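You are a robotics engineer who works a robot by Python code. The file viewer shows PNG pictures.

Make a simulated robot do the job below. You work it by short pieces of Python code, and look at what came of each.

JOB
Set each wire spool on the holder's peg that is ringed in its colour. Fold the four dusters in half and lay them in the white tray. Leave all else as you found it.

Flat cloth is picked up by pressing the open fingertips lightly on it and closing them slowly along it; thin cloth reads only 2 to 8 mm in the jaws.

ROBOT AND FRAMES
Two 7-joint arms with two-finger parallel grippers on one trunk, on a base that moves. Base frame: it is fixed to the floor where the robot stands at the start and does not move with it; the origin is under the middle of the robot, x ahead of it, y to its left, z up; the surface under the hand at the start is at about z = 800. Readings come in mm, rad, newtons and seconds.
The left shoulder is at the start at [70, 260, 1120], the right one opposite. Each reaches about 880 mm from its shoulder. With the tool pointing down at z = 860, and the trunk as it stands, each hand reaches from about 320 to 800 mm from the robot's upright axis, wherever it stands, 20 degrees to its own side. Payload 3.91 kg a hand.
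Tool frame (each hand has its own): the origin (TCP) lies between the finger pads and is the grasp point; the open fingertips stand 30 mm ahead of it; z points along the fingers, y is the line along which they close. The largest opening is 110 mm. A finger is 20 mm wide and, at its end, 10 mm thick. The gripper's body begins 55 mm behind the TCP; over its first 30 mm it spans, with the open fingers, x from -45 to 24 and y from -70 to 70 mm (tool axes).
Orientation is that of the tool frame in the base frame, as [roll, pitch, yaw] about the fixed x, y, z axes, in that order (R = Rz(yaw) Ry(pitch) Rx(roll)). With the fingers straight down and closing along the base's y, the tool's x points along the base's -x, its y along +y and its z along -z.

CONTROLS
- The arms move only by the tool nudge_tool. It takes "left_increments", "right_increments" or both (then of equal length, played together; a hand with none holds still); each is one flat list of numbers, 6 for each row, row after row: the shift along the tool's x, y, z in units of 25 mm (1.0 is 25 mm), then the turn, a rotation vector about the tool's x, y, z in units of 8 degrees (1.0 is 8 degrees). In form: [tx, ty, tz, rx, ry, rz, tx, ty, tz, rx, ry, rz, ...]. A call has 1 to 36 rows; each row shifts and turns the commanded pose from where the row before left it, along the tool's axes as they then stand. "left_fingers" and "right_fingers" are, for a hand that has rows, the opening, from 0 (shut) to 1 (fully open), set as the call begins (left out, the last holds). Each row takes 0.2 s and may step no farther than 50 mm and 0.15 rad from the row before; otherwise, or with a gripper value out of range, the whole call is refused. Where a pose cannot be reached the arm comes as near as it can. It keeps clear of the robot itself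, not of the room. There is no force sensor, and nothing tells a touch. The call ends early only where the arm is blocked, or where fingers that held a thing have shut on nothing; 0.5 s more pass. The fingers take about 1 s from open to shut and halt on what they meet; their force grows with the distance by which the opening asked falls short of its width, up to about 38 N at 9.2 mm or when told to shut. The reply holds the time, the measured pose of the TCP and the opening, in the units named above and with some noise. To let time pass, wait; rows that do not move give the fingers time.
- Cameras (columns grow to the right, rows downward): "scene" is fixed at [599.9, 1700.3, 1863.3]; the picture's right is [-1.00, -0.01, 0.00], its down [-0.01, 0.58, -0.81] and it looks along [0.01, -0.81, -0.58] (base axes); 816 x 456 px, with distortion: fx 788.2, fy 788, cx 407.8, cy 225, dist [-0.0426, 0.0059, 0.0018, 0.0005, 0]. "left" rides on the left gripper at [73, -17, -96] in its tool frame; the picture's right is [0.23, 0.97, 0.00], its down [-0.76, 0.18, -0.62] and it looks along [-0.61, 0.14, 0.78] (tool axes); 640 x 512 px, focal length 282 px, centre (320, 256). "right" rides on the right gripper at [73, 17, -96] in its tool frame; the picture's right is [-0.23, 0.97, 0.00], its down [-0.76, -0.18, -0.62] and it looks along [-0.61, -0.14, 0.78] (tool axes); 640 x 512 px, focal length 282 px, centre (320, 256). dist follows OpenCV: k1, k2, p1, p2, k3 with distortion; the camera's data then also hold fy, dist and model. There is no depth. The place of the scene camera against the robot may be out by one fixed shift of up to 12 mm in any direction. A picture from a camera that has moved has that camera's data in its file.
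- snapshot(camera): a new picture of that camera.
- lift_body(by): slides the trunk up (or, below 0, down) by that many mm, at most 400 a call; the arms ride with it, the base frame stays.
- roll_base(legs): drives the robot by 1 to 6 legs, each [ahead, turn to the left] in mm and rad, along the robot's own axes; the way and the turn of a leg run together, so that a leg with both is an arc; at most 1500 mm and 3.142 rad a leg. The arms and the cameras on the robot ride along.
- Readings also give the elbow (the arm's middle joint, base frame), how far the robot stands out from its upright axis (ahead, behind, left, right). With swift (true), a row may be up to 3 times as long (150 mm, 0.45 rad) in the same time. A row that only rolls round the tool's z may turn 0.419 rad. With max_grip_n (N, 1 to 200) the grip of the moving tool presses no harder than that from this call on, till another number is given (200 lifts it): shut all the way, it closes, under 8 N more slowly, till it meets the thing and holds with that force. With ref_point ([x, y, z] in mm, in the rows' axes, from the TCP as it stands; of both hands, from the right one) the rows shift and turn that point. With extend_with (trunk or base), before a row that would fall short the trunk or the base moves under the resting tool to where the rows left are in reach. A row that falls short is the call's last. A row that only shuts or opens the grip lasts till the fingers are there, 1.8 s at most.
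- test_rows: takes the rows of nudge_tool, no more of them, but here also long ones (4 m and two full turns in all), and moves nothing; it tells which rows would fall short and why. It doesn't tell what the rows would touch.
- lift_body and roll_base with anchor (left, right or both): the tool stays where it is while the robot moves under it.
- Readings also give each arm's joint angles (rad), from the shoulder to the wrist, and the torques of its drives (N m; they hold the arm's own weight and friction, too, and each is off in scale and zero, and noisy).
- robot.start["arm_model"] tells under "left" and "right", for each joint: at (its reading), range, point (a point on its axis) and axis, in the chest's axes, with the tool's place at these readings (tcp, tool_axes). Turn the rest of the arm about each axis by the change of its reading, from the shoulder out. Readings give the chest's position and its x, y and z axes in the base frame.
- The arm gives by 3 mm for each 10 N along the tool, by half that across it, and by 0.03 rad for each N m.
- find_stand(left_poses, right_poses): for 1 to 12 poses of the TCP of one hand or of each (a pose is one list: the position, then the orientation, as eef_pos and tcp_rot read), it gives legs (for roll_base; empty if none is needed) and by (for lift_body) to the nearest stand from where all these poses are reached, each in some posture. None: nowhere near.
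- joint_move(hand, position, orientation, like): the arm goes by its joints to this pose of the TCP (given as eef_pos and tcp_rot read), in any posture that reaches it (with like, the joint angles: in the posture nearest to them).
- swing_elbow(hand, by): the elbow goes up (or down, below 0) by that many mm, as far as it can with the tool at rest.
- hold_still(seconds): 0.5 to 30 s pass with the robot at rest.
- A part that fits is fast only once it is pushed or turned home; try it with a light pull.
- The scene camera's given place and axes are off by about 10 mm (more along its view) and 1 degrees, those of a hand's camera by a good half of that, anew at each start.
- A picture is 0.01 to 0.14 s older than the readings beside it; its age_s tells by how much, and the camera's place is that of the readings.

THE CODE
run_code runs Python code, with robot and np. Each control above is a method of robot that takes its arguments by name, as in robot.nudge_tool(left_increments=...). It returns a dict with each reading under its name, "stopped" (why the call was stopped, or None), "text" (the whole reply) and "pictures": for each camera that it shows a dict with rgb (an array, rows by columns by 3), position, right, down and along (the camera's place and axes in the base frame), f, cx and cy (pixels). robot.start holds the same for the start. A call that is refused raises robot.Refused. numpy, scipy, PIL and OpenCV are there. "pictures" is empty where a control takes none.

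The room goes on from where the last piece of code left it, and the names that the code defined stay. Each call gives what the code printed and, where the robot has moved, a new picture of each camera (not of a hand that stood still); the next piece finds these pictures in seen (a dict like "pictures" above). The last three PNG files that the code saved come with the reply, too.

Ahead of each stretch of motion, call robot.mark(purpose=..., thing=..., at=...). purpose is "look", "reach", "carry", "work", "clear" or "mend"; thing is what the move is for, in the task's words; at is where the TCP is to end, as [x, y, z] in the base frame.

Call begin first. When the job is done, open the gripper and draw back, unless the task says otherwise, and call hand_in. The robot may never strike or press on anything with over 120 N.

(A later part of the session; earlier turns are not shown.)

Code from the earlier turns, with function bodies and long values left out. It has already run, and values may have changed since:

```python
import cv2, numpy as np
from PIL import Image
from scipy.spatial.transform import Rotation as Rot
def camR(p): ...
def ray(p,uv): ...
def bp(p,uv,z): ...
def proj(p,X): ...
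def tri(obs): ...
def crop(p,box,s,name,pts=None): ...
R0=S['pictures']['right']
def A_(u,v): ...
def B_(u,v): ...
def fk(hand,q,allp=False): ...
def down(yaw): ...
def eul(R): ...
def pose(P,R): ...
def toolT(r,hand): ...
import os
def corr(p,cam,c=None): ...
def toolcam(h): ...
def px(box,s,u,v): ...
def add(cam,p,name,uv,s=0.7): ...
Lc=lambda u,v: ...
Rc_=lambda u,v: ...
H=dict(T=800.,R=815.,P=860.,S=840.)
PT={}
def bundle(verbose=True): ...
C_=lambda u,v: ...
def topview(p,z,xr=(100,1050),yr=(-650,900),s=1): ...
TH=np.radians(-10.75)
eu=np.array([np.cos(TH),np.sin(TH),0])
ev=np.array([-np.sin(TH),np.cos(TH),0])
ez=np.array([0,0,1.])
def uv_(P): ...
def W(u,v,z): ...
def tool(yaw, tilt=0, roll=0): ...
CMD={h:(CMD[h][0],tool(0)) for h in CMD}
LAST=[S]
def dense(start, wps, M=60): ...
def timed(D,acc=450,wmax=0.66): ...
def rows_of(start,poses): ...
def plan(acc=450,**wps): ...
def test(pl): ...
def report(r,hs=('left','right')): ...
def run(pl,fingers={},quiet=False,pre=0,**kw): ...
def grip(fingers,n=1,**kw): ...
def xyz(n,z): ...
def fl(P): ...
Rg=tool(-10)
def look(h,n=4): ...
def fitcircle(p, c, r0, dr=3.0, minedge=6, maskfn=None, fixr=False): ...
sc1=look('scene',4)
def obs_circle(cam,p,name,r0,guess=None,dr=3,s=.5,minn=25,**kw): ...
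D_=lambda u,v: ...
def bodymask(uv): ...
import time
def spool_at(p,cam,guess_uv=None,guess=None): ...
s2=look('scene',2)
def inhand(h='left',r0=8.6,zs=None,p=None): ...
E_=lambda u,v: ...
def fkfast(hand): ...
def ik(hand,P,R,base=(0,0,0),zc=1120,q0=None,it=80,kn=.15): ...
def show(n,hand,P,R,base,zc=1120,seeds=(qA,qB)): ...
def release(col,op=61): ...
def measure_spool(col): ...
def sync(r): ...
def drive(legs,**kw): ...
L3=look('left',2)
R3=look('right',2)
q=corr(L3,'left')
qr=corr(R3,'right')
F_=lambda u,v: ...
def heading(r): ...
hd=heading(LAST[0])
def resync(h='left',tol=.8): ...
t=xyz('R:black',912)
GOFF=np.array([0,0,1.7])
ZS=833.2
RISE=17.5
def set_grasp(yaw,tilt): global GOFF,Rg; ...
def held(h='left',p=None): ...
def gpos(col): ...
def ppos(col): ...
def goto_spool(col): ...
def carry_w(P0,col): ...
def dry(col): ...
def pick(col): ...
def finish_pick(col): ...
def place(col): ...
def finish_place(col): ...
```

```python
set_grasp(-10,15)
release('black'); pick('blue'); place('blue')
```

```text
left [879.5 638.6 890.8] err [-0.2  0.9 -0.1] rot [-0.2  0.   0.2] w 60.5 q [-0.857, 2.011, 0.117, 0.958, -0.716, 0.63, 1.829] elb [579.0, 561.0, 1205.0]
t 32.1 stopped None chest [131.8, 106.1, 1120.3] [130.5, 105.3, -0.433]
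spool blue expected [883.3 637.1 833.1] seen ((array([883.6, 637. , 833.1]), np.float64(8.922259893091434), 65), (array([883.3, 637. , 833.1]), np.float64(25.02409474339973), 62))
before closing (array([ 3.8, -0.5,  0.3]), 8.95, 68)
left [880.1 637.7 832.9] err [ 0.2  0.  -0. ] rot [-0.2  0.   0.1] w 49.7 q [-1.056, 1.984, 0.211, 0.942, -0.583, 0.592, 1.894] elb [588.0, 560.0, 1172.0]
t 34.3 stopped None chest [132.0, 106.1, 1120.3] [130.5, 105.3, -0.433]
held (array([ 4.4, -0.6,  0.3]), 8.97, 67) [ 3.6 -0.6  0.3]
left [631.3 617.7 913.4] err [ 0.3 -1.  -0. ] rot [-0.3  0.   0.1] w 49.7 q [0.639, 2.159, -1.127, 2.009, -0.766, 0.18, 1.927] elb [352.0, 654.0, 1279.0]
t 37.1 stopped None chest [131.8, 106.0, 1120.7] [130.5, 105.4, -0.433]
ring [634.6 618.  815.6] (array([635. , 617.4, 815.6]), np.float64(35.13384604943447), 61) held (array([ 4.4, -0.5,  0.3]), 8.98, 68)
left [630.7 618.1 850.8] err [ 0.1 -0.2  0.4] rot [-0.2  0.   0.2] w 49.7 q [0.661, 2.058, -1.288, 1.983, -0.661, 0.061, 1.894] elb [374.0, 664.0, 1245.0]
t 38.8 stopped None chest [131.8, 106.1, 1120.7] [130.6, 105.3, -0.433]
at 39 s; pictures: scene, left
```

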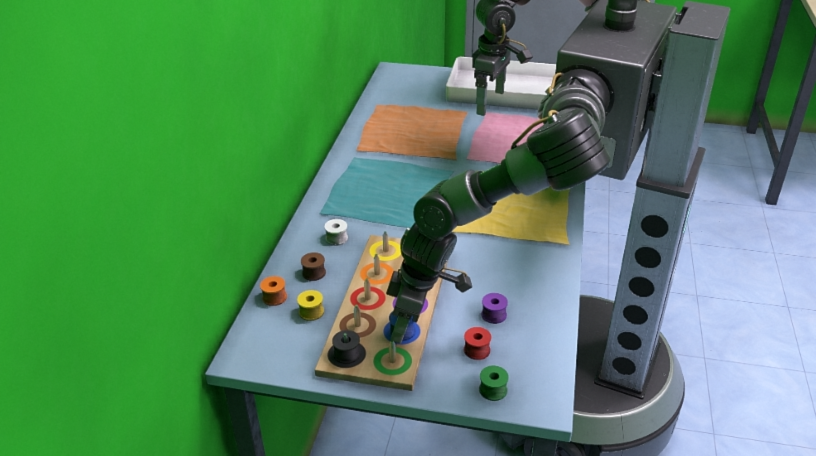

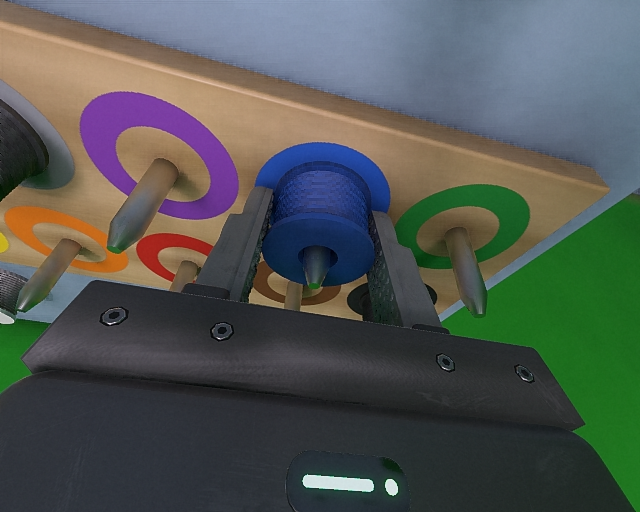

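```python
tc=corr(toolcam('left'),'left')
def onx(uv,x=10):
    d=ray(tc,uv);o=tc['position'];return o+d*(x-o[0])/d[0]
for q in [(514,228),(447,220),(408,288),(366,294),(225,498),(188,502),(325,545)]: print(q,onx(D_(*q)))
for q in [(938,315),(990,330),(1020,412),(1062,430),(1165,632)]: print(q,onx(D_(*q)))
set_grasp(-10,0); dry('green')
```

```text
(514, 228) [ 10.  -35.8  28. ]
(447, 220) [ 10.  -45.7  26. ]
(408, 288) [ 10.  -45.4   4.3]
(366, 294) [ 10.  -49.8   0.9]
(225, 498) [ 10.  -50.  -38.7]
(188, 502) [ 10.  -52.7 -39.9]
(325, 545) [ 10.  -39.5 -42.5]
(938, 315) [10.  36.1 29. ]
(990, 330) [10.  45.3 27.6]
(1020, 412) [10.  43.9  3.7]
(1062, 430) [10.  49.9  1.1]
(1165, 632) [ 10.   50.1 -36.1]
green 21 every row is in reach
at 39 s; pictures: scene
```

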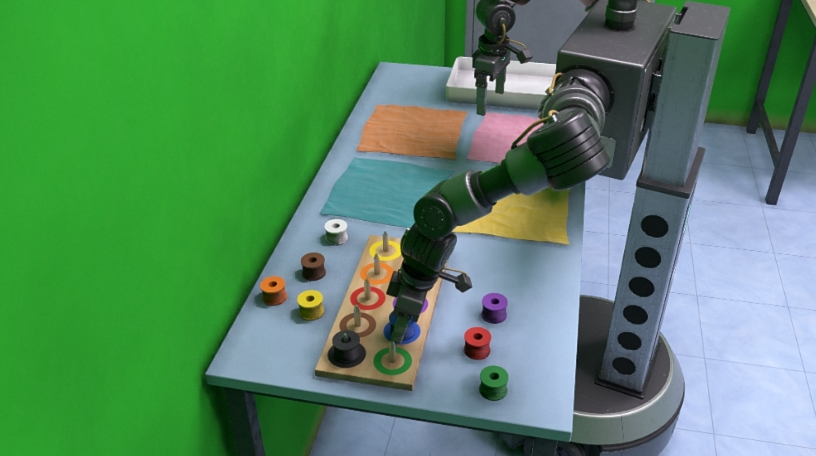

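```python
release('blue'); pick('green'); place('green')
```

```text
left [468.9 746.  890.3] err [-0.8 -0.4  0.8] rot [ 0.1 -0.  -0. ] w 60.8 q [0.688, 2.309, -1.567, 1.827, -0.749, 0.365, 1.511] elb [298.0, 647.0, 1300.0]
t 42.1 stopped None chest [131.8, 105.9, 1120.7] [130.6, 105.3, -0.433]
spool green expected [469.7 746.4 833.1] seen ((array([469.6, 745.8, 833.1]), np.float64(8.702736391236316), 57), (array([469.3, 745.8, 833.1]), np.float64(25.111588670484654), 58))
before closing (array([-0.4, -0.1,  1.7]), 8.85, 62)
left [469.5 745.6 831.7] err [ 0.1 -0.2  0.2] rot [-0.  -0.1  0.1] w 49.0 q [0.763, 2.206, -1.709, 1.798, -0.675, 0.271, 1.518] elb [312.0, 664.0, 1263.0]
t 44.5 stopped None chest [131.9, 106.0, 1120.7] [130.6, 105.3, -0.433]
held (array([-0.4,  0. ,  1.7]), 8.9, 61) [0.  0.  1.7]
left [649.5 695.7 911.7] err [ 0.5  0.7 -0.3] rot [-0.   0.1  0.1] w 49.0 q [0.26, 2.054, -0.897, 1.571, -0.967, 0.466, 1.696] elb [431.0, 635.0, 1275.0]
t 47.0 stopped None chest [131.9, 106.1, 1120.7] [130.5, 105.4, -0.433]
ring [649.  695.  815.6] (array([648.8, 694. , 815.6]), np.float64(35.186411068953525), 54) held (array([-0.5, -0.1,  1.7]), 8.9, 67)
left [649.2 694.5 849.6] err [-0.1 -0.   0.6] rot [-0.   0.   0.1] w 49.0 q [0.279, 1.946, -0.977, 1.557, -0.897, 0.368, 1.712] elb [443.0, 647.0, 1236.0]
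t 48.7 stopped None chest [131.7, 106.0, 1120.7] [130.5, 105.4, -0.433]
at 49 s; pictures: scene, left
```

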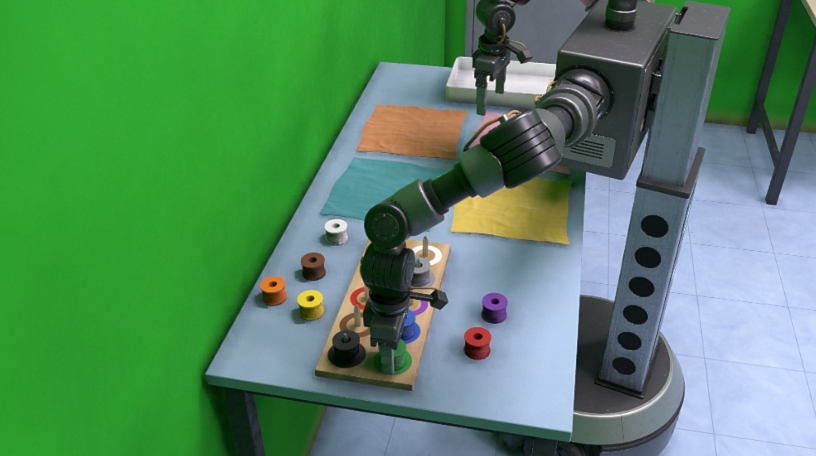

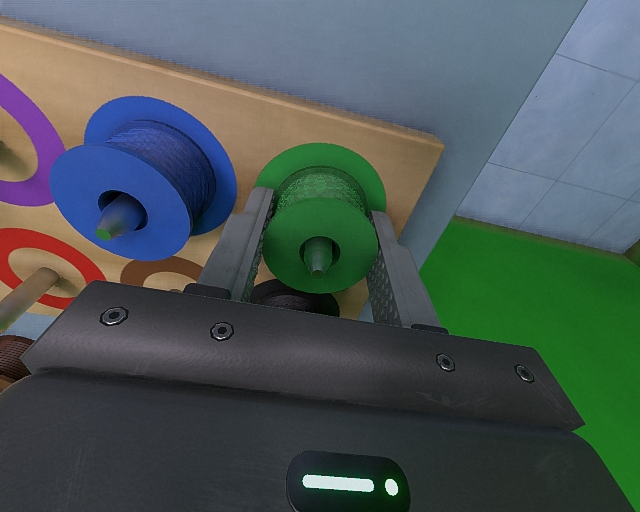

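```python
assert dry('purple')
release('green'); pick('purple'); place('purple')
```

```text
purple 21 every row is in reach
left [454.6 551.6 890.2] err [-0.7 -0.3  0.7] rot [-0.   0.   0.1] w 60.8 q [0.611, 2.337, -1.302, 2.51, -0.789, -0.002, 2.098] elb [309.0, 634.0, 1321.0]
t 52.0 stopped None chest [131.4, 106.1, 1119.4] [130.5, 105.4, -0.433]
spool purple expected [455.3 551.9 833.1] seen ((array([455.8, 551.9, 833.1]), np.float64(8.863650384105663), 54), (array([455.6, 551.8, 833.1]), np.float64(25.053727770966308), 69))
before closing (array([-0.6, -0. ,  1.7]), 8.86, 63)
left [456.3 552.  831.4] err [ 0.6  0.2 -0.1] rot [-0.   0.   0.1] w 47.9 q [0.642, 2.176, -1.477, 2.456, -0.731, -0.175, 2.058] elb [342.0, 657.0, 1273.1]
t 54.6 stopped None chest [132.0, 106.1, 1119.3] [130.6, 105.4, -0.433]
held (array([-0. ,  0.2,  1.7]), 8.94, 66) [0.  0.  1.7]
left [620.5 541.8 911.9] err [ 0.5  0.7 -0.1] rot [-0.   0.   0.1] w 47.9 q [0.183, 2.143, -0.686, 2.119, -0.895, 0.258, 2.218] elb [433.0, 615.0, 1309.0]
t 56.9 stopped None chest [131.7, 105.9, 1119.4] [130.5, 105.4, -0.433]
ring [620.  541.1 815.6] (array([619.5, 540.7, 815.6]), np.float64(35.067641154408726), 52) held (array([0.1, 0.1, 1.7]), 8.96, 69)
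left [620.3 540.8 848.9] err [ 0.6  0.  -0.1] rot [-0.1  0.   0.1] w 47.9 q [0.131, 2.005, -0.728, 2.094, -0.867, 0.112, 2.204] elb [457.0, 630.0, 1262.0]
t 58.4 stopped None chest [132.0, 106.3, 1119.4] [130.6, 105.4, -0.433]
at 58 s; pictures: scene, left
```

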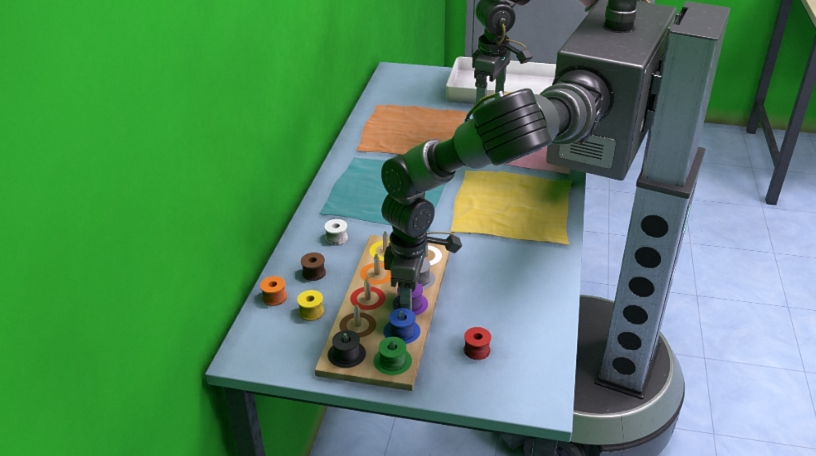

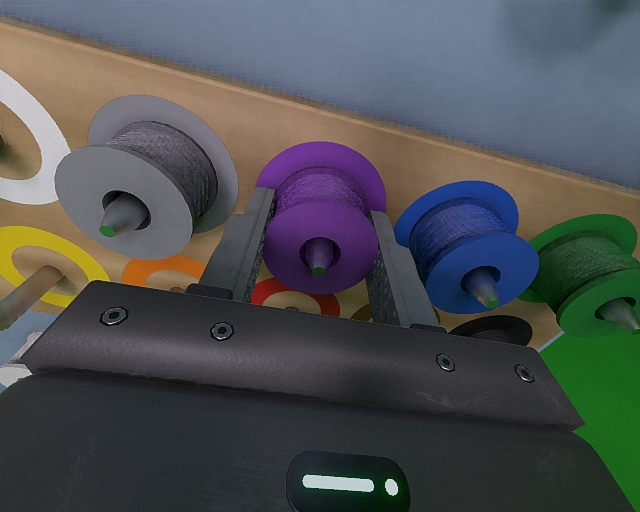

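```python
assert dry('red')
release('purple'); pick('red'); place('red')
```

```text
red 21 every row is in reach
left [492.9 647.9 889.1] err [-0.5 -0.5 -0.4] rot [-0.1  0.  -0. ] w 60.8 q [0.583, 2.314, -1.388, 2.138, -0.731, 0.209, 1.813] elb [318.0, 636.0, 1318.0]
t 61.5 stopped None chest [131.6, 105.9, 1119.4] [130.5, 105.4, -0.433]
spool red expected [493.4 648.4 833.1] seen ((array([493. , 647.8, 833.1]), np.float64(8.832194883497694), 58), (array([492.8, 647.7, 833.1]), np.float64(24.910313678588764), 63))
before closing (array([1.4, 0.9, 1.7]), 8.94, 67)
left [492.6 647.4 831.5] err [-0.3 -0.4  0. ] rot [-0.1  0.   0.1] w 47.9 q [0.62, 2.19, -1.52, 2.105, -0.663, 0.086, 1.803] elb [341.0, 655.0, 1279.0]
t 64.0 stopped None chest [131.9, 106.1, 1119.4] [130.6, 105.4, -0.433]
held (array([ 1.3, -0.1,  1.7]), 8.9, 68) [0.  0.  1.7]
left [704.9 525.2 911.6] err [ 0.3  0.6 -0.4] rot [-0.1  0.   0.1] w 47.9 q [-0.178, 2.089, -0.307, 1.859, -0.946, 0.354, 2.201] elb [500.0, 589.0, 1291.0]
t 66.7 stopped None chest [131.9, 106.0, 1119.9] [130.5, 105.4, -0.433]
ring [704.6 524.6 815.6] (array([704.3, 524.6, 815.6]), np.float64(35.11007914398054), 52) held (array([ 1.2, -0.1,  1.7]), 8.89, 68)
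left [704.2 525.4 849.4] err [0.7 0.7 0.4] rot [-0.   0.1  0.1] w 47.9 q [-0.33, 1.995, -0.262, 1.838, -0.881, 0.237, 2.201] elb [520.0, 596.0, 1252.0]
t 68.2 stopped None chest [132.0, 106.2, 1121.0] [130.6, 105.4, -0.433]
at 68 s; pictures: scene, left
```

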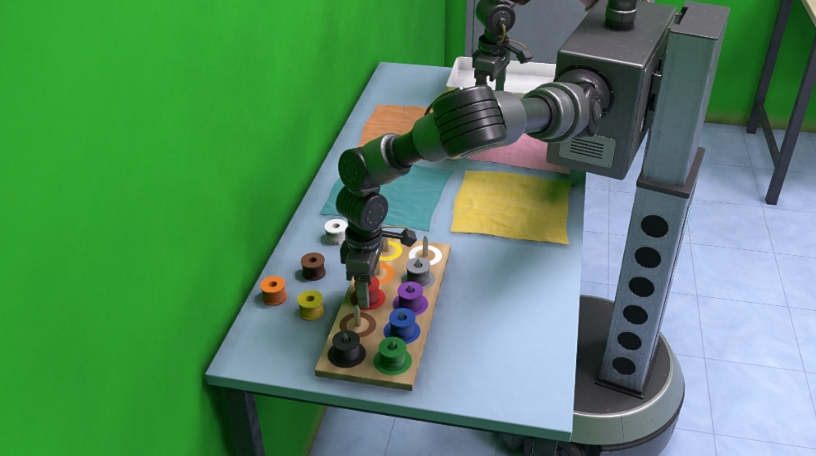

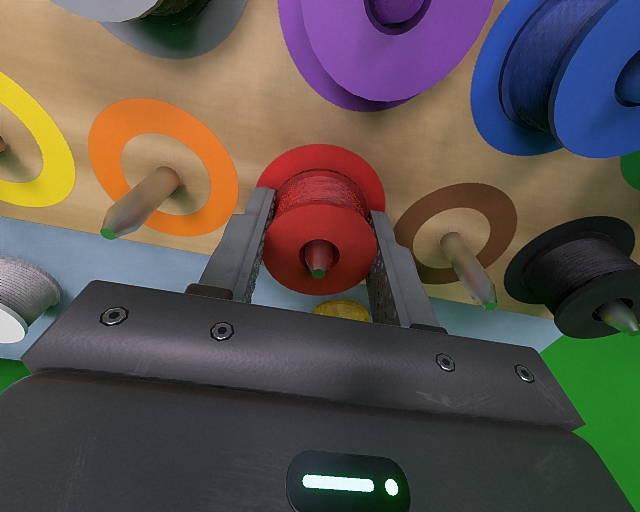

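```python
assert dry('yellow')
release('red'); pick('yellow'); place('yellow')
```

```text
yellow 19 every row is in reach
left [816.1 547.3 889.6] err [0.3 0.3 0.1] rot [-0.   0.1  0.1] w 60.8 q [-0.724, 2.171, -0.04, 1.344, -0.801, 0.604, 2.079] elb [585.0, 527.0, 1259.0]
t 70.9 stopped None chest [131.8, 105.9, 1120.0] [130.5, 105.4, -0.433]
spool yellow expected [815.8 547.  833.1] seen ((array([815.6, 547.2, 833.1]), np.float64(8.86811828615216), 64), (array([815.4, 547.3, 833.1]), np.float64(25.078257667744623), 66))
before closing (array([ 1. , -1.3,  1.7]), 9.0, 63)
left [815.9 547.5 831.1] err [ 0.4  0.3 -0.4] rot [-0.   0.1  0.1] w 49.0 q [-0.89, 2.129, 0.037, 1.318, -0.716, 0.539, 2.11] elb [599.0, 528.0, 1223.0]
t 73.4 stopped None chest [131.8, 106.0, 1120.0] [130.5, 105.4, -0.433]
held (array([0.3, 0.1, 1.7]), 8.96, 68) [0.  0.  1.7]
left [676.1 371.7 911.7] err [ 0.7  0.4 -0.3] rot [-0.1  0.1  0.1] w 49.0 q [-0.48, 2.224, 0.12, 2.173, -0.888, 0.237, 2.721] elb [553.0, 526.0, 1312.0]
t 76.1 stopped None chest [131.7, 106.0, 1120.1] [130.5, 105.4, -0.433]
ring [675.4 371.3 815.6] (array([674.9, 371.4, 815.6]), np.float64(35.05602080305494), 50) held (array([0.2, 0. , 1.7]), 8.94, 66)
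left [675.7 370.9 849.4] err [ 0.7 -0.4  0.4] rot [-0.1  0.1  0.1] w 49.0 q [-0.684, 2.192, 0.15, 2.147, -0.805, 0.091, 2.712] elb [583.0, 520.0, 1274.0]
t 77.8 stopped None chest [131.9, 105.9, 1120.1] [130.6, 105.4, -0.433]
at 78 s; pictures: scene, left
```

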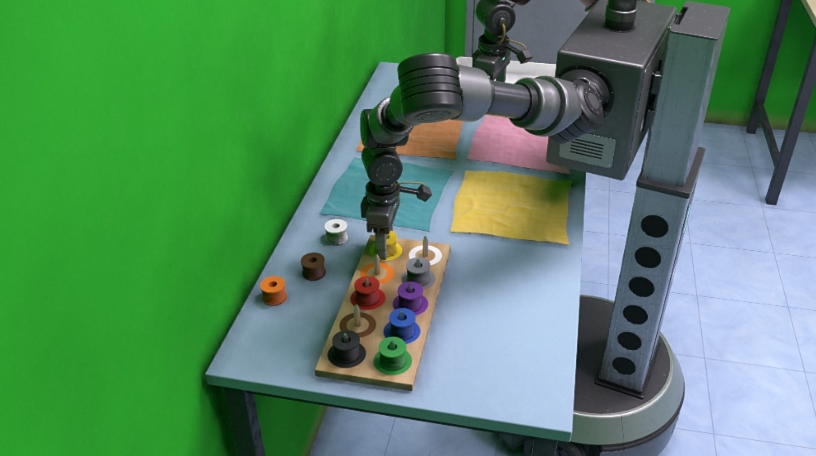

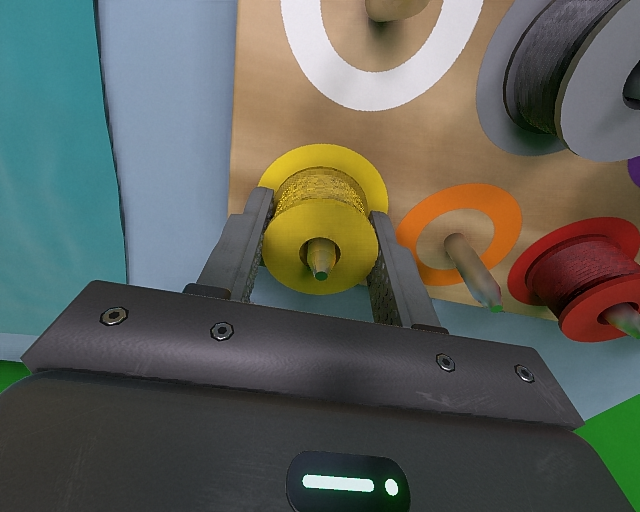

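```python
assert dry('brown')
release('yellow'); pick('brown'); place('brown')
```

```text
brown 20 every row is in reach
left [824.5 427.9 889.5] err [-0.1  0.7  0. ] rot [-0.1  0.1  0.1] w 60.8 q [-0.815, 2.299, 0.155, 1.504, -0.792, 0.524, 2.354] elb [610.0, 479.0, 1273.0]
t 80.5 stopped None chest [131.8, 106.1, 1120.1] [130.5, 105.4, -0.433]
spool brown expected [824.6 427.2 833.1] seen ((array([824.6, 427. , 833.1]), np.float64(8.82123085484729), 60), (array([824.5, 427. , 833.1]), np.float64(25.070128431613817), 59))
before closing (array([ 0.2, -0.8,  1.7]), 8.93, 69)
left [824.5 427.4 831.1] err [-0.1  0.4 -0.4] rot [-0.   0.1  0.1] w 49.0 q [-0.967, 2.274, 0.202, 1.48, -0.712, 0.445, 2.377] elb [626.0, 477.0, 1237.0]
t 83.0 stopped None chest [132.0, 106.0, 1120.1] [130.6, 105.4, -0.433]
held (array([0.2, 0.2, 1.7]), 8.98, 69) [0.  0.  1.7]
left [719.3 602.2 911.3] err [ 0.1  0.6 -0.7] rot [-0.1  0.1  0.1] w 49.0 q [-0.164, 2.077, -0.45, 1.625, -0.913, 0.468, 1.97] elb [497.0, 595.0, 1284.0]
t 85.5 stopped None chest [131.8, 106.1, 1119.3] [130.6, 105.4, -0.433]
ring [719.2 601.6 815.6] (array([718.6, 601.3, 815.6]), np.float64(35.17491099859713), 51) held (array([0.1, 0.1, 1.7]), 8.98, 67)
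left [718.5 601.5 849.2] err [-0.3  0.2  0.2] rot [-0.1  0.1  0.1] w 49.0 q [-0.269, 1.965, -0.4, 1.606, -0.873, 0.36, 1.972] elb [511.0, 607.0, 1241.0]
t 87.1 stopped None chest [131.8, 106.2, 1119.3] [130.6, 105.4, -0.433]
at 87 s; pictures: scene, left
```

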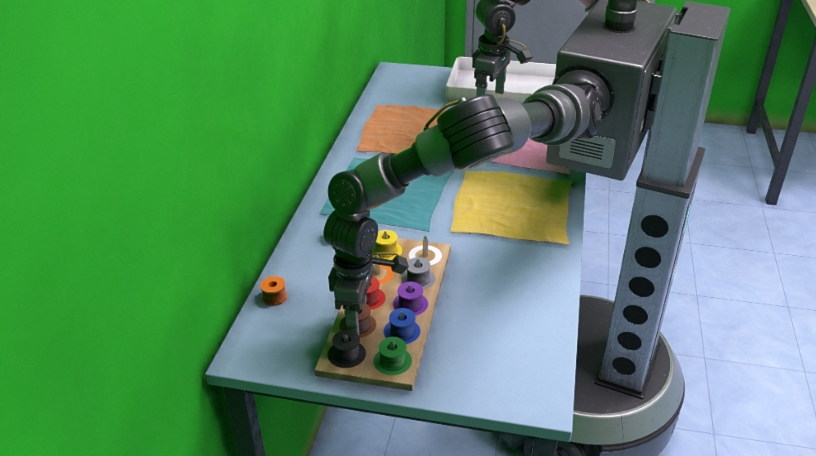

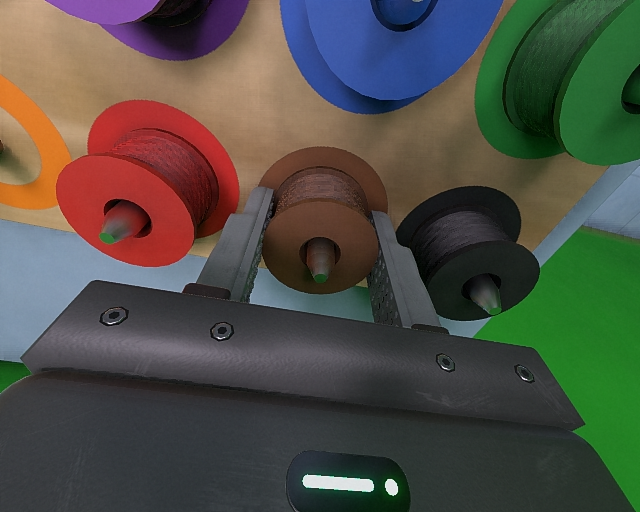

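```python
set_grasp(-10,15)
assert dry('orange')
release('brown'); pick('orange'); place('orange')
```

```text
orange 21 every row is in reach
left [891.7 505.9 891.5] err [-0.1  0.2  0.6] rot [-0.1  0.   0.2] w 60.8 q [-0.812, 2.159, 0.117, 1.302, -0.634, 0.436, 2.183] elb [596.0, 522.0, 1244.0]
t 90.6 stopped None chest [131.8, 105.9, 1119.8] [130.5, 105.4, -0.433]
spool orange expected [895.4 505.1 833.1] seen ((array([896.9, 504.6, 833.1]), np.float64(8.945837680240233), 65), (array([896.8, 504.6, 833.1]), np.float64(25.153087730926263), 65))
before closing (array([ 3.5, -1.3,  0.3]), 8.99, 72)
left [893.1 505.7 833.5] err [-0.2  0.4  0.6] rot [-0.1 -0.1  0.1] w 47.9 q [-0.984, 2.136, 0.182, 1.271, -0.538, 0.379, 2.206] elb [610.0, 520.0, 1209.0]
t 93.3 stopped None chest [132.1, 106.1, 1119.8] [130.6, 105.4, -0.433]
held (array([ 3. , -0.6,  0.3]), 8.94, 71) [ 3.6 -0.6  0.3]
left [686.7 448.7 914.2] err [0.2 0.2 0.8] rot [-0.2  0.   0.2] w 47.9 q [0.017, 2.012, -0.307, 2.22, -0.915, -0.017, 2.47] elb [475.0, 615.0, 1275.0]
t 95.8 stopped None chest [131.9, 106.1, 1121.1] [130.6, 105.4, -0.433]
ring [690.1 447.8 815.6] (array([690.8, 448.5, 815.6]), np.float64(35.31575333220901), 60) held (array([ 2.8, -0.5,  0.3]), 8.94, 71)
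left [686.8 448.7 851.2] err [-0.7  0.   0.8] rot [-0.1  0.   0.2] w 47.9 q [-0.129, 1.888, -0.29, 2.185, -0.876, -0.169, 2.416] elb [497.0, 623.0, 1226.0]
t 97.4 stopped None chest [131.7, 105.8, 1120.8] [130.6, 105.4, -0.433]
at 97 s; pictures: scene, left
```

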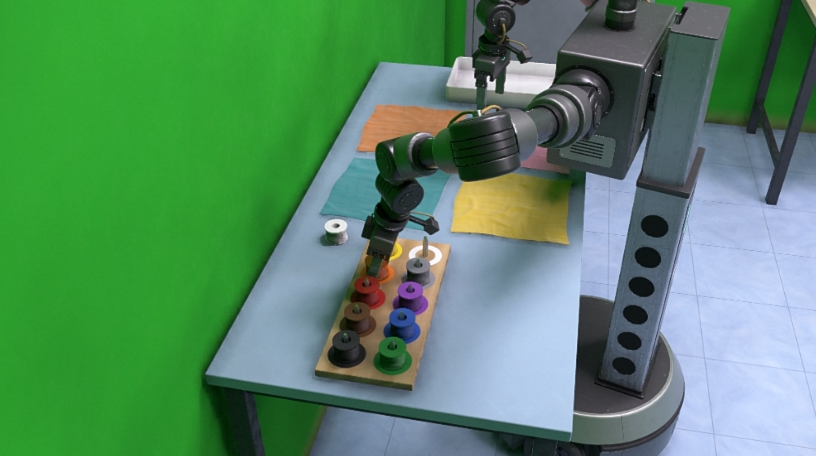

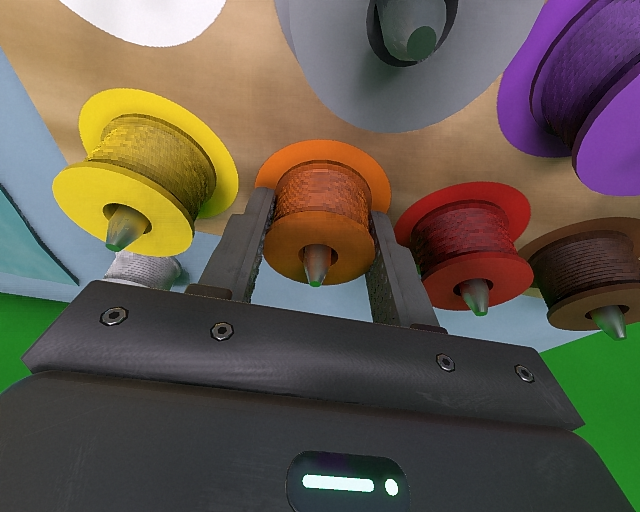

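```python
set_grasp(-18,0)
assert dry('white')
release('orange'); pick('white'); place('white')
```

```text
white 21 every row is in reach
left [788.2 306.7 889.1] err [ 0.5 -0.3 -0.4] rot [-0.1  0.2  0.2] w 60.8 q [-0.888, 2.379, 0.422, 1.724, -0.88, 0.382, 2.51] elb [626.0, 441.0, 1277.0]
t 100.3 stopped None chest [132.0, 105.8, 1120.9] [130.6, 105.4, -0.433]
spool white expected [787.7 307.  833.1] seen ((array([787.9, 307.2, 833.1]), np.float64(8.788810268443976), 72), (array([787.8, 307.3, 833.1]), np.float64(25.01302085072521), 64))
before closing (array([-0.9,  0.4,  1.7]), 8.88, 68)
left [787.9 307.6 832. ] err [0.1 0.3 0.5] rot [-0.2  0.2  0.1] w 47.5 q [-1.025, 2.372, 0.431, 1.7, -0.796, 0.297, 2.517] elb [643.0, 435.0, 1243.0]
t 103.1 stopped None chest [132.0, 106.0, 1120.9] [130.6, 105.4, -0.433]
held (array([-0.7,  0.3,  1.7]), 8.87, 67) [0.  0.  1.7]
left [590.8 386.9 911.9] err [ 0.2 -0.5 -0.1] rot [-0.1  0.2  0.1] w 47.5 q [-0.272, 1.986, 0.157, 2.482, -1.169, 0.143, 2.723] elb [515.0, 594.0, 1264.0]
t 105.5 stopped None chest [132.3, 106.0, 1120.9] [130.6, 105.4, -0.433]
ring [590.6 387.4 815.6] (array([589.8, 387.5, 815.6]), np.float64(34.72216180928023), 51) held (array([-0.7,  0.3,  1.7]), 8.84, 62)
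left [591.1 387.1 849.8] err [ 0.4 -0.1  0.8] rot [-0.   0.2  0.2] w 47.5 q [-0.543, 1.957, 0.18, 2.436, -1.066, -0.066, 2.683] elb [544.0, 586.0, 1231.0]
t 106.9 stopped None chest [132.0, 106.0, 1121.0] [130.6, 105.4, -0.433]
at 107 s; pictures: scene, left
```

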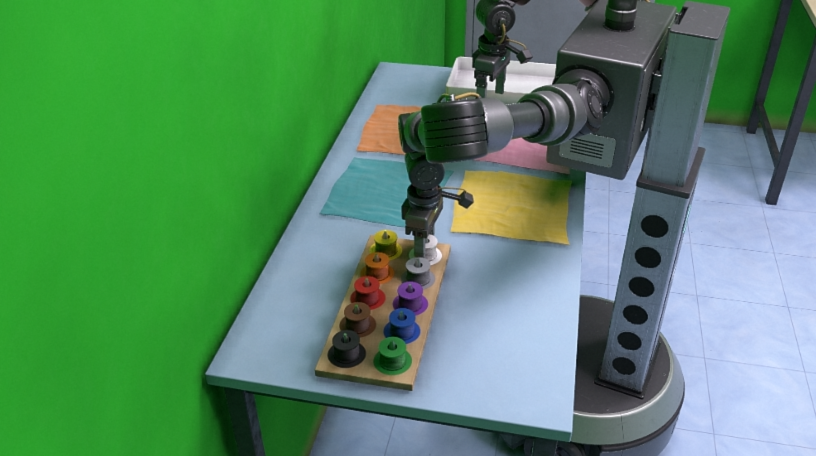

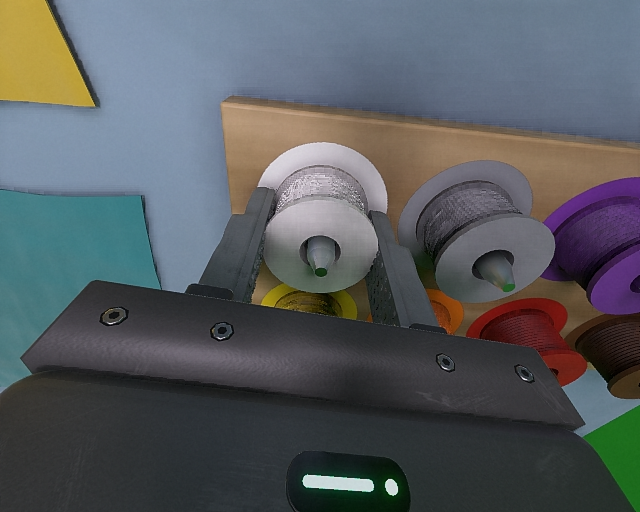

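```python
report(LAST[0])
sc4=look('scene',3)
box=(430,40,610,190)
row=[]
for p in (sc1,s2):
    crop(p,box,5,'t.png');row.append(np.array(Image.open('t.png')))
os.remove('t.png')
Image.fromarray(np.hstack(row)).save('a.png')
def tableview(p,cam,z,ur=(150,860),vr=(-480,450),s=1.5,pts=None):
    q=corr(p,cam)
    us=np.arange(ur[1],ur[0],-1/s);vs=np.arange(vr[1],vr[0],-1/s)
    U,V=np.meshgrid(us,vs,indexing='ij')
    X=U[...,None]*eu+V[...,None]*ev+z*ez
    uv=proj(q,X.reshape(-1,3)).reshape(*U.shape,2).astype(np.float32)
    behind=((X-q['position'])@q['along'])<10; uv[behind]=-10
    I=cv2.remap(np.ascontiguousarray(p['rgb']),uv[...,0],uv[...,1],cv2.INTER_CUBIC)
    for u in range(int(np.ceil(ur[0]/50)*50),int(ur[1]),50):
        y=int((ur[1]-u)*s);cv2.line(I,(0,y),(12,y),(255,255,255),1);cv2.putText(I,str(u),(14,y+4),0,.4,(255,0,255),1)
    for v in range(int(np.ceil(vr[0]/50)*50),int(vr[1]),50):
        x=int((vr[1]-v)*s);cv2.line(I,(x,0),(x,12),(255,255,255),1);cv2.putText(I,str(v),(x-14,24),0,.4,(255,0,255),1)
    if pts is not None:
        for u,v in pts: cv2.drawMarker(I,(int((vr[1]-v)*s),int((ur[1]-u)*s)),(255,0,0),cv2.MARKER_CROSS,10,1)
    return I
Image.fromarray(tableview(s2,'scene',800,pts=[uv_(PT[n]) for n in PT if n[0]=='T'])).save('b.png')
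for n in PT:
    if n[0]=='T': print(n,uv_(PT[n]))
```

```text
left [591.1 387.1 849.8] err [ 0.4 -0.1  0.8] rot [-0.   0.2  0.2] w 47.5 q [-0.543, 1.957, 0.18, 2.436, -1.066, -0.066, 2.683] elb [544.0, 586.0, 1231.0]
right [ 437.2   21.1 1016.7] err [0.1 0.3 0.1] rot [-0.1  0.   0. ] w 110.2 q [2.22, -0.129, -1.599, 2.053, -1.14, 0.506, -2.426] elb [388.0, -212.0, 1345.0]
t 106.9 stopped None chest [132.0, 106.0, 1121.0] [130.6, 105.4, -0.433]
T:oFL [770.   79.1]
T:oFR [ 779.7 -178.5]
T:oNL [507.9  73.8]
T:oNR [ 518.  -189.1]
T:pFL [482.8  64.8]
T:pFR [ 465.7 -194.9]
T:pNL [220.9  87.3]
T:tFL [781.6 369.2]
T:tFR [767.8 111.7]
T:tNL [518.4 387.2]
T:tNR [505.8 127.1]
T:tabFL [838.8 887.6]
T:tabFR [ 837.3 -462.8]
T:tabNL [181.9 886.4]
T:yFL [473.4 378.9]
T:yFR [477.3 119.2]
T:yNL [209.2 372.5]
T:yNR [214.4 116.7]
at 107 s; pictures: a.png, b.png
```

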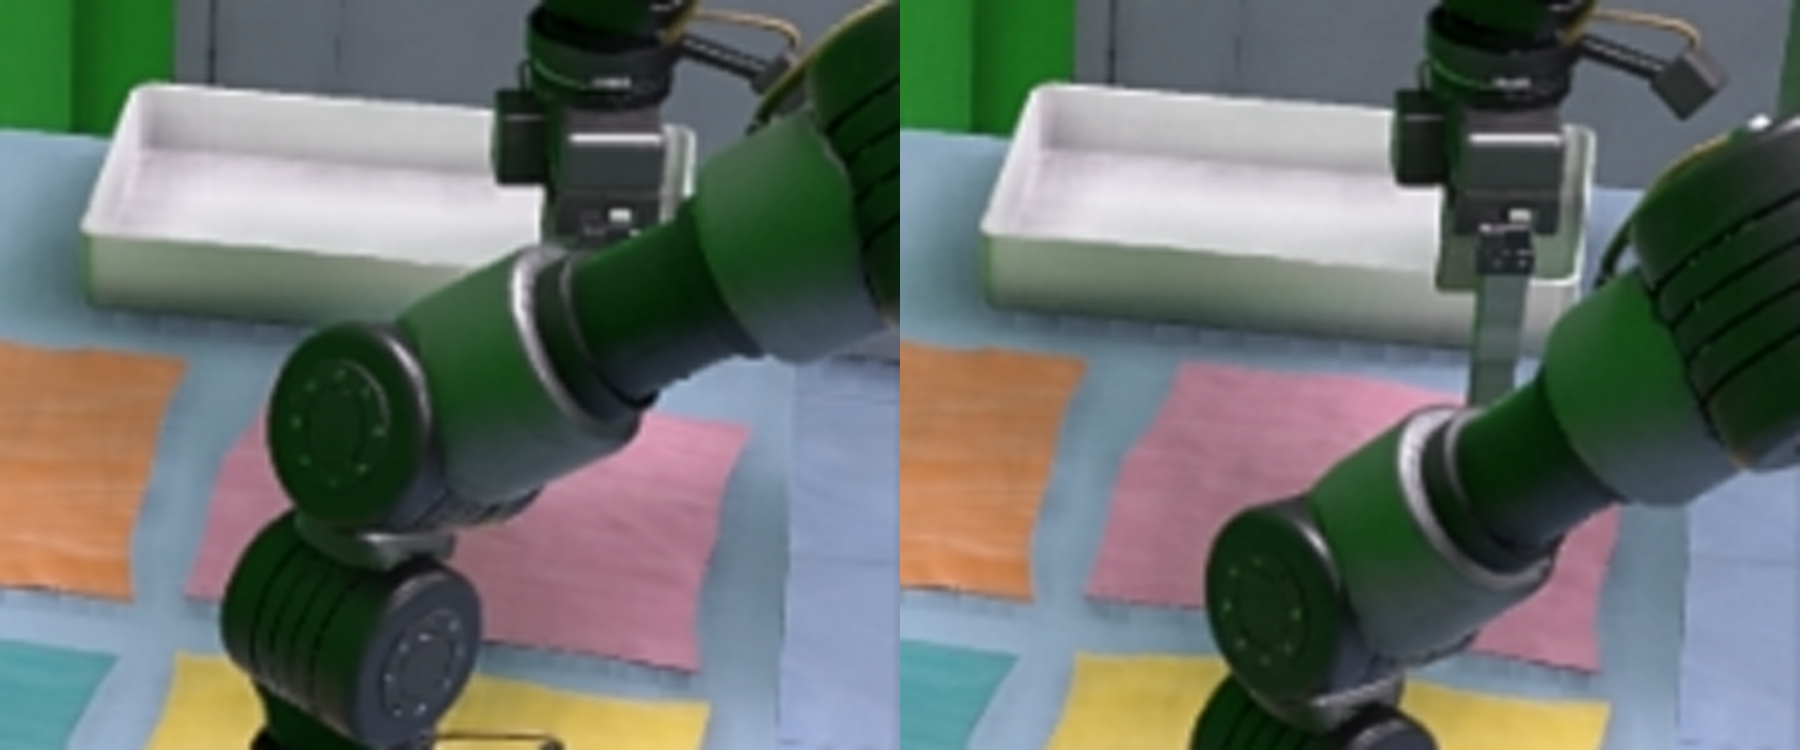

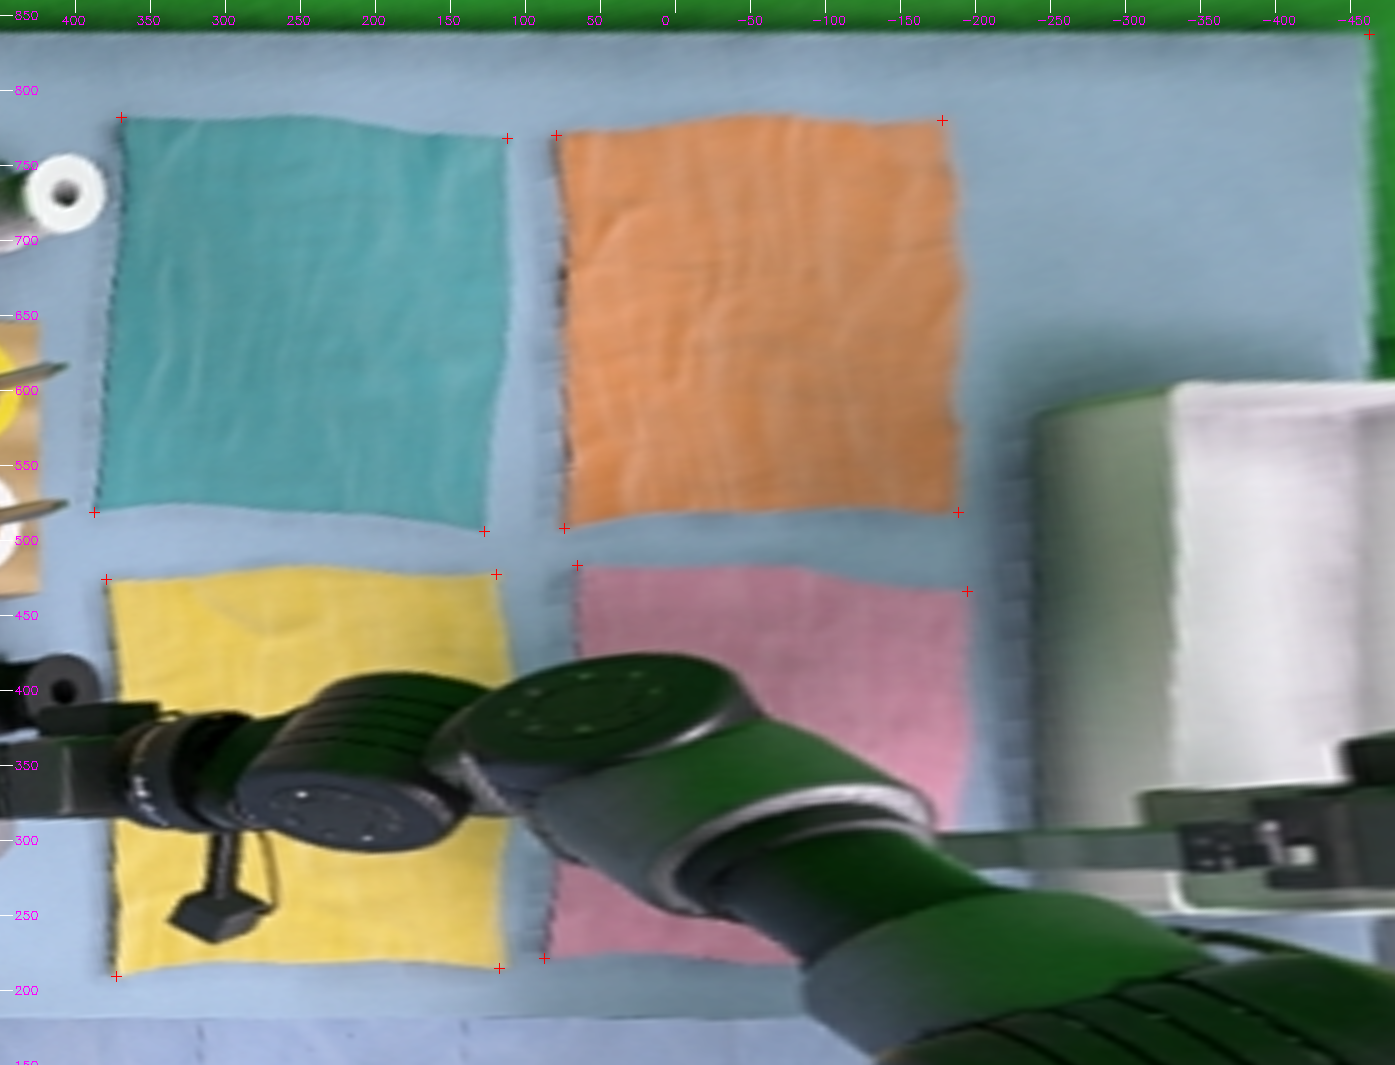

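```python
scq=corr(s2,'scene'); G_=lambda u,v:px((430,40),5,u,v)
for z in (842,845,848): print(z,[uv_(bp(scq,G_(*q),z)) for q in [(132,82),(78,232),(695,128),(685,279)]])
print('foot',[uv_(bp(scq,G_(*q),799)) for q in [(88,305),(500,343)]],'floor back edge',[uv_(bp(scq,G_(*q),803)) for q in [(150,152),(480,178)]])
print('pink NR',uv_(bp(corr(sc1,'scene'),G_(749,427),800)),uv_(bp(corr(sc1,'scene'),G_(698,670),800)))
PT['T:pNR']=bp(corr(sc1,'scene'),G_(749,427),800)
qr=corr(R3,'right');q0=corr(R0,'right')
for z in (842,845,848):
    print(z,'R3 rim',[uv_(bp(qr,F_(*q),z)) for q in [(0,585),(265,768),(0,855),(135,918)]],'R0 rim',[uv_(bp(q0,Rc_(*q),z)) for q in [(0,487),(165,665),(0,699),(160,700)]])
print('foot',[uv_(bp(qr,F_(*q),799)) for q in [(0,462),(305,697)]],[uv_(bp(q0,Rc_(*q),799)) for q in [(0,355),(205,610)]])
```

```text
842 [array([ 594. , -456.8]), array([ 591.9, -248.2]), array([ 251.6, -457.5]), array([ 248.4, -256.9])]
845 [array([ 593. , -450.2]), array([ 591. , -242.3]), array([ 251.6, -450.9]), array([ 248.4, -250.9])]
848 [array([ 592.1, -443.6]), array([ 590. , -236.3]), array([ 251.7, -444.3]), array([ 248.4, -244.9])]
foot [array([ 584.2, -242.4]), array([ 347. , -242.1])] floor back edge [array([ 579.4, -442.4]), array([ 376.5, -445.2])]
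pink NR [ 205.1 -169.7] [221.6  84.3]
842 R3 rim [array([ 356.9, -250.6]), array([ 490.6, -251.8]), array([ 468.9, -467.6]), array([ 551.3, -463.5])] R0 rim [array([ 396.6, -249.8]), array([ 559.5, -248.9]), array([ 597. , -405.2]), array([ 603.3, -278.5])]
845 R3 rim [array([ 357., -246.]), array([ 489.2, -247.2]), array([ 467.7, -460.5]), array([ 549.2, -456.5])] R0 rim [array([ 394.6, -245.5]), array([ 555.7, -244.6]), array([ 592.7, -399.1]), array([ 599. , -273.8])]
848 R3 rim [array([ 357.1, -241.5]), array([ 487.7, -242.6]), array([ 466.5, -453.4]), array([ 547. , -449.4])] R0 rim [array([ 392.7, -241.2]), array([ 551.8, -240.3]), array([ 588.3, -392.9]), array([ 594.6, -269.2])]
foot [array([ 317.5, -243.3]), array([ 480.9, -242.9])] [array([ 337. , -243.5]), array([ 547.5, -238.9])]
at 107 s; pictures: none, as the robot has not moved
```

```python
THd=np.degrees(TH)
CL={c:np.array([uv_(PT['T:'+c[0]+k]) for k in('NL','FL','FR','NR')]) for c in('teal','orange','yellow','pink')}
def pair(c,ang,half,z,lean=0):
    # c: (u,v) mid point; ang: direction (table frame, deg) of the normal 'ahead' of the fold line; left hand lies at ang+90
    a=np.radians(ang); l=np.array([-np.sin(a),np.cos(a)]); out={}
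    ax=l[0]*eu+l[1]*ev
    Rl=Rot.from_rotvec(-np.radians(lean)*ax).as_matrix()   # lean>0: wrists toward the robot
    for h,s in(('left',1),('right',-1)):
        R=Rl@tool(ang+THd-90*s); tip=W(*(np.array(c)+s*half*l),z)
        out[h]=(tip-30*R[:,2],R)
    return out
print(pair((420,-346),-90,105,810,25))
ST={c:[pair(CL[c].mean(0),0,105,z) for z in(799,970)] for c in CL}
ST['tray']=[pair((420,-425),-90,105,975,15),pair((420,-420),-90,105,915,20),pair((420,-305),-90,105,812,25)]
qBL=np.array([2.0,0.6,-2.0,1.6,-1.0,0.3,0.5]);qBR=np.array([2.0,0.6,-2.0,1.6,-1.0,0.3,-0.5])
def score(st,u,v,hd,zc,verbose=False):
    b=W(u,v,0);base=(b[0],b[1],np.radians(hd)+TH);m=9
    for pr in st:
        for h,q0 in(('left',qBL),('right',qBR)):
            q,e,mg,el=ik(h,*pr[h],base,zc,q0,it=40)
            if verbose: print('  ',h,q.round(2).tolist(),round(e),round(mg,2),el.round())
            m=min(m,mg if e<2 else -e/100,(q[3]-.45)/2)
            if m<-.3 and not verbose: return m
    return m
t0=time.time()
for (u,v) in((109,128),(50,143),(40,60),(0,100),(60,0)):
    for zc in(1120,1220):
        s=f'{u},{v},{zc}: '
        for n,hs in(('teal',(0,15)),('orange',(-20,-5)),('yellow',(0,15,30)),('pink',(-35,-20,-5)),('tray',(-55,-70))):
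            sc_=[score(ST[n],u,v,hd,zc) for hd in hs]; i=int(np.argmax(sc_)); s+=f'{n} {hs[i]} {sc_[i]:.2f} | '
        print(s)
print(time.time()-t0)
```

```text
{'left': (array([ 453.6, -425.4,  837.2]), array([[ 1. , -0.2, -0.1],
       [-0.2, -0.9, -0.4],
       [-0. ,  0.4, -0.9]])), 'right': (array([ 247.3, -386.2,  837.2]), array([[-1. ,  0.2, -0.1],
       [ 0.2,  0.9, -0.4],
       [-0. , -0.4, -0.9]]))}
109,128,1120: teal 15 0.32 | orange -20 0.30 | yellow 15 -0.50 | pink -20 -0.33 | tray -55 0.23 | 
109,128,1220: teal 15 0.33 | orange -20 0.30 | yellow 30 -0.36 | pink -35 -0.31 | tray -55 0.18 | 
50,143,1120: teal 15 0.25 | orange -20 0.09 | yellow 15 0.02 | pink -20 0.15 | tray -55 0.09 | 
50,143,1220: teal 0 0.18 | orange -20 0.04 | yellow 15 -0.05 | pink -20 0.12 | tray -55 0.09 | 
40,60,1120: teal 15 0.18 | orange -5 0.27 | yellow 15 0.09 | pink -20 -0.07 | tray -55 0.03 | 
40,60,1220: teal 15 0.10 | orange -5 0.24 | yellow 15 0.07 | pink -20 -0.20 | tray -55 0.02 | 
0,100,1120: teal 0 -0.31 | orange -5 0.04 | yellow 15 0.24 | pink -20 0.18 | tray -55 0.04 | 
0,100,1220: teal 15 -1.02 | orange -5 -0.15 | yellow 15 0.22 | pink -20 0.16 | tray -55 0.05 | 
60,0,1120: teal 15 0.21 | orange -5 0.29 | yellow 30 0.17 | pink -5 -0.30 | tray -55 -0.25 | 
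60,0,1220: teal 15 0.17 | orange -5 0.31 | yellow 30 0.15 | pink -5 -0.44 | tray -55 -0.28 | 
2.146796464920044
at 107 s; pictures: none, as the robot has not moved
```

```python
for c in CL: ST[c+'U']=[pair(CL[c].mean(0),-90,105,z) for z in(799,970)]
def chest_ok(st,u,v,hd):
    a=np.radians(hd);Rb=np.array([[np.cos(a),np.sin(a)],[-np.sin(a),np.cos(a)]]);m=1e9
    for pr in st:
        for h in pr:
            P,R=pr[h]
            for pt,rad in((P-190*R[:,2],62),(P-96*R[:,2]+80*R[:,0],30),(P-70*R[:,2]+50*R[:,1],35),(P-70*R[:,2]-50*R[:,1],35)):
                x,y=Rb@(uv_(pt)-[u,v]); m=min(m,np.hypot(max(x-125,0),max(abs(y)-190,0))-rad)
    return m
def col_ok(u,hd):
    a=np.radians(hd); return 181-max(u+x*np.cos(a)-y*np.sin(a) for x,y in((-55,105),(-55,-105),(-190,105),(-190,-105)))
import itertools,pickle
res={}
t0=time.time()
for u,v in itertools.product((-40,0,40,80,110,140),(0,60,128,190)):
    for n,hs in(('teal',range(-30,31,15)),('orange',range(-45,16,15)),('yellow',range(-15,46,15)),('pink',range(-45,16,15)),('tealU',(-45,-30,-15)),('orangeU',(-60,-45,-30,-15)),('yellowU',(-45,-30,-15)),('pinkU',(-75,-60,-45,-30)),('tray',(-90,-75,-60,-45,-30))):
        for hd in hs:
            if col_ok(u,hd)<20 or chest_ok(ST[n],u,v,hd)<25: continue
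            res[u,v,n,hd]=score(ST[n],u,v,hd,1150)
print(time.time()-t0)
for u,v in itertools.product((-40,0,40,80,110,140),(0,60,128,190)):
    s=f'{u},{v}: '
    for n in ST:
        g=[f'{k[3]}({int(m*100)})' for k,m in res.items() if k[:3]==(u,v,n) and m>.1]
        if g: s+=n+' '+','.join(g)+' | '
    print(s)
```

```text
8.345210075378418
-40,0: yellow 15(24),30(34),45(11) | pink 0(17) | 
-40,60: yellow 0(11),15(33),30(18) | pink -15(23),0(12) | 
-40,128: yellow 0(11),15(25) | pink -30(16),-15(33),0(11) | 
-40,190: yellow 0(16) | pink -45(10),-30(34),-15(25) | pinkU -45(10) | 
0,0: orange 0(15) | yellow 15(19),30(31) | 
0,60: yellow 15(22),30(10) | pink -15(13) | tray -45(12) | 
0,128: yellow 15(14) | pink -15(22) | 
0,190: teal 0(13) | pink -30(29),-15(20) | 
40,0: teal 15(16) | orange -15(12),0(28) | yellow 15(11),30(22) | 
40,60: teal 15(19) | orange -15(17),0(17) | tray -45(12) | 
40,128: teal 0(14),15(19) | orange -15(18) | 
40,190: teal 0(28),15(13) | orange -15(15) | pink -30(21),-15(10) | pinkU -60(12) | 
80,0: teal 15(27) | orange -15(26),0(30) | 
80,60: teal 15(30) | orange -15(29),0(25) | 
80,128: teal 0(24),15(31) | orange -15(28) | tray -60(13) | orangeU -30(17) | 
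80,190: teal 0(31),15(27) | orange -15(26) | 
110,0: teal 15(29),30(16) | orange -15(31),0(31) | 
110,60: teal 15(31),30(14) | orange -15(31),0(29) | 
110,128: teal 0(28),15(32) | orange -30(13),-15(30),0(10) | orangeU -30(20) | 
110,190: teal 0(32),15(30) | orange -30(15),-15(28) | 
140,0: teal 15(30),30(29) | orange -15(32),0(32),15(12) | 
140,60: teal 0(11),15(32),30(25) | orange -30(13),-15(33),0(29) | 
140,128: teal 0(30),15(33),30(14) | orange -30(24),-15(31),0(13) | 
140,190: teal -15(11),0(33),15(31) | orange -30(29),-15(29) | orangeU -30(20) |
at 107 s; pictures: none, as the robot has not moved
```

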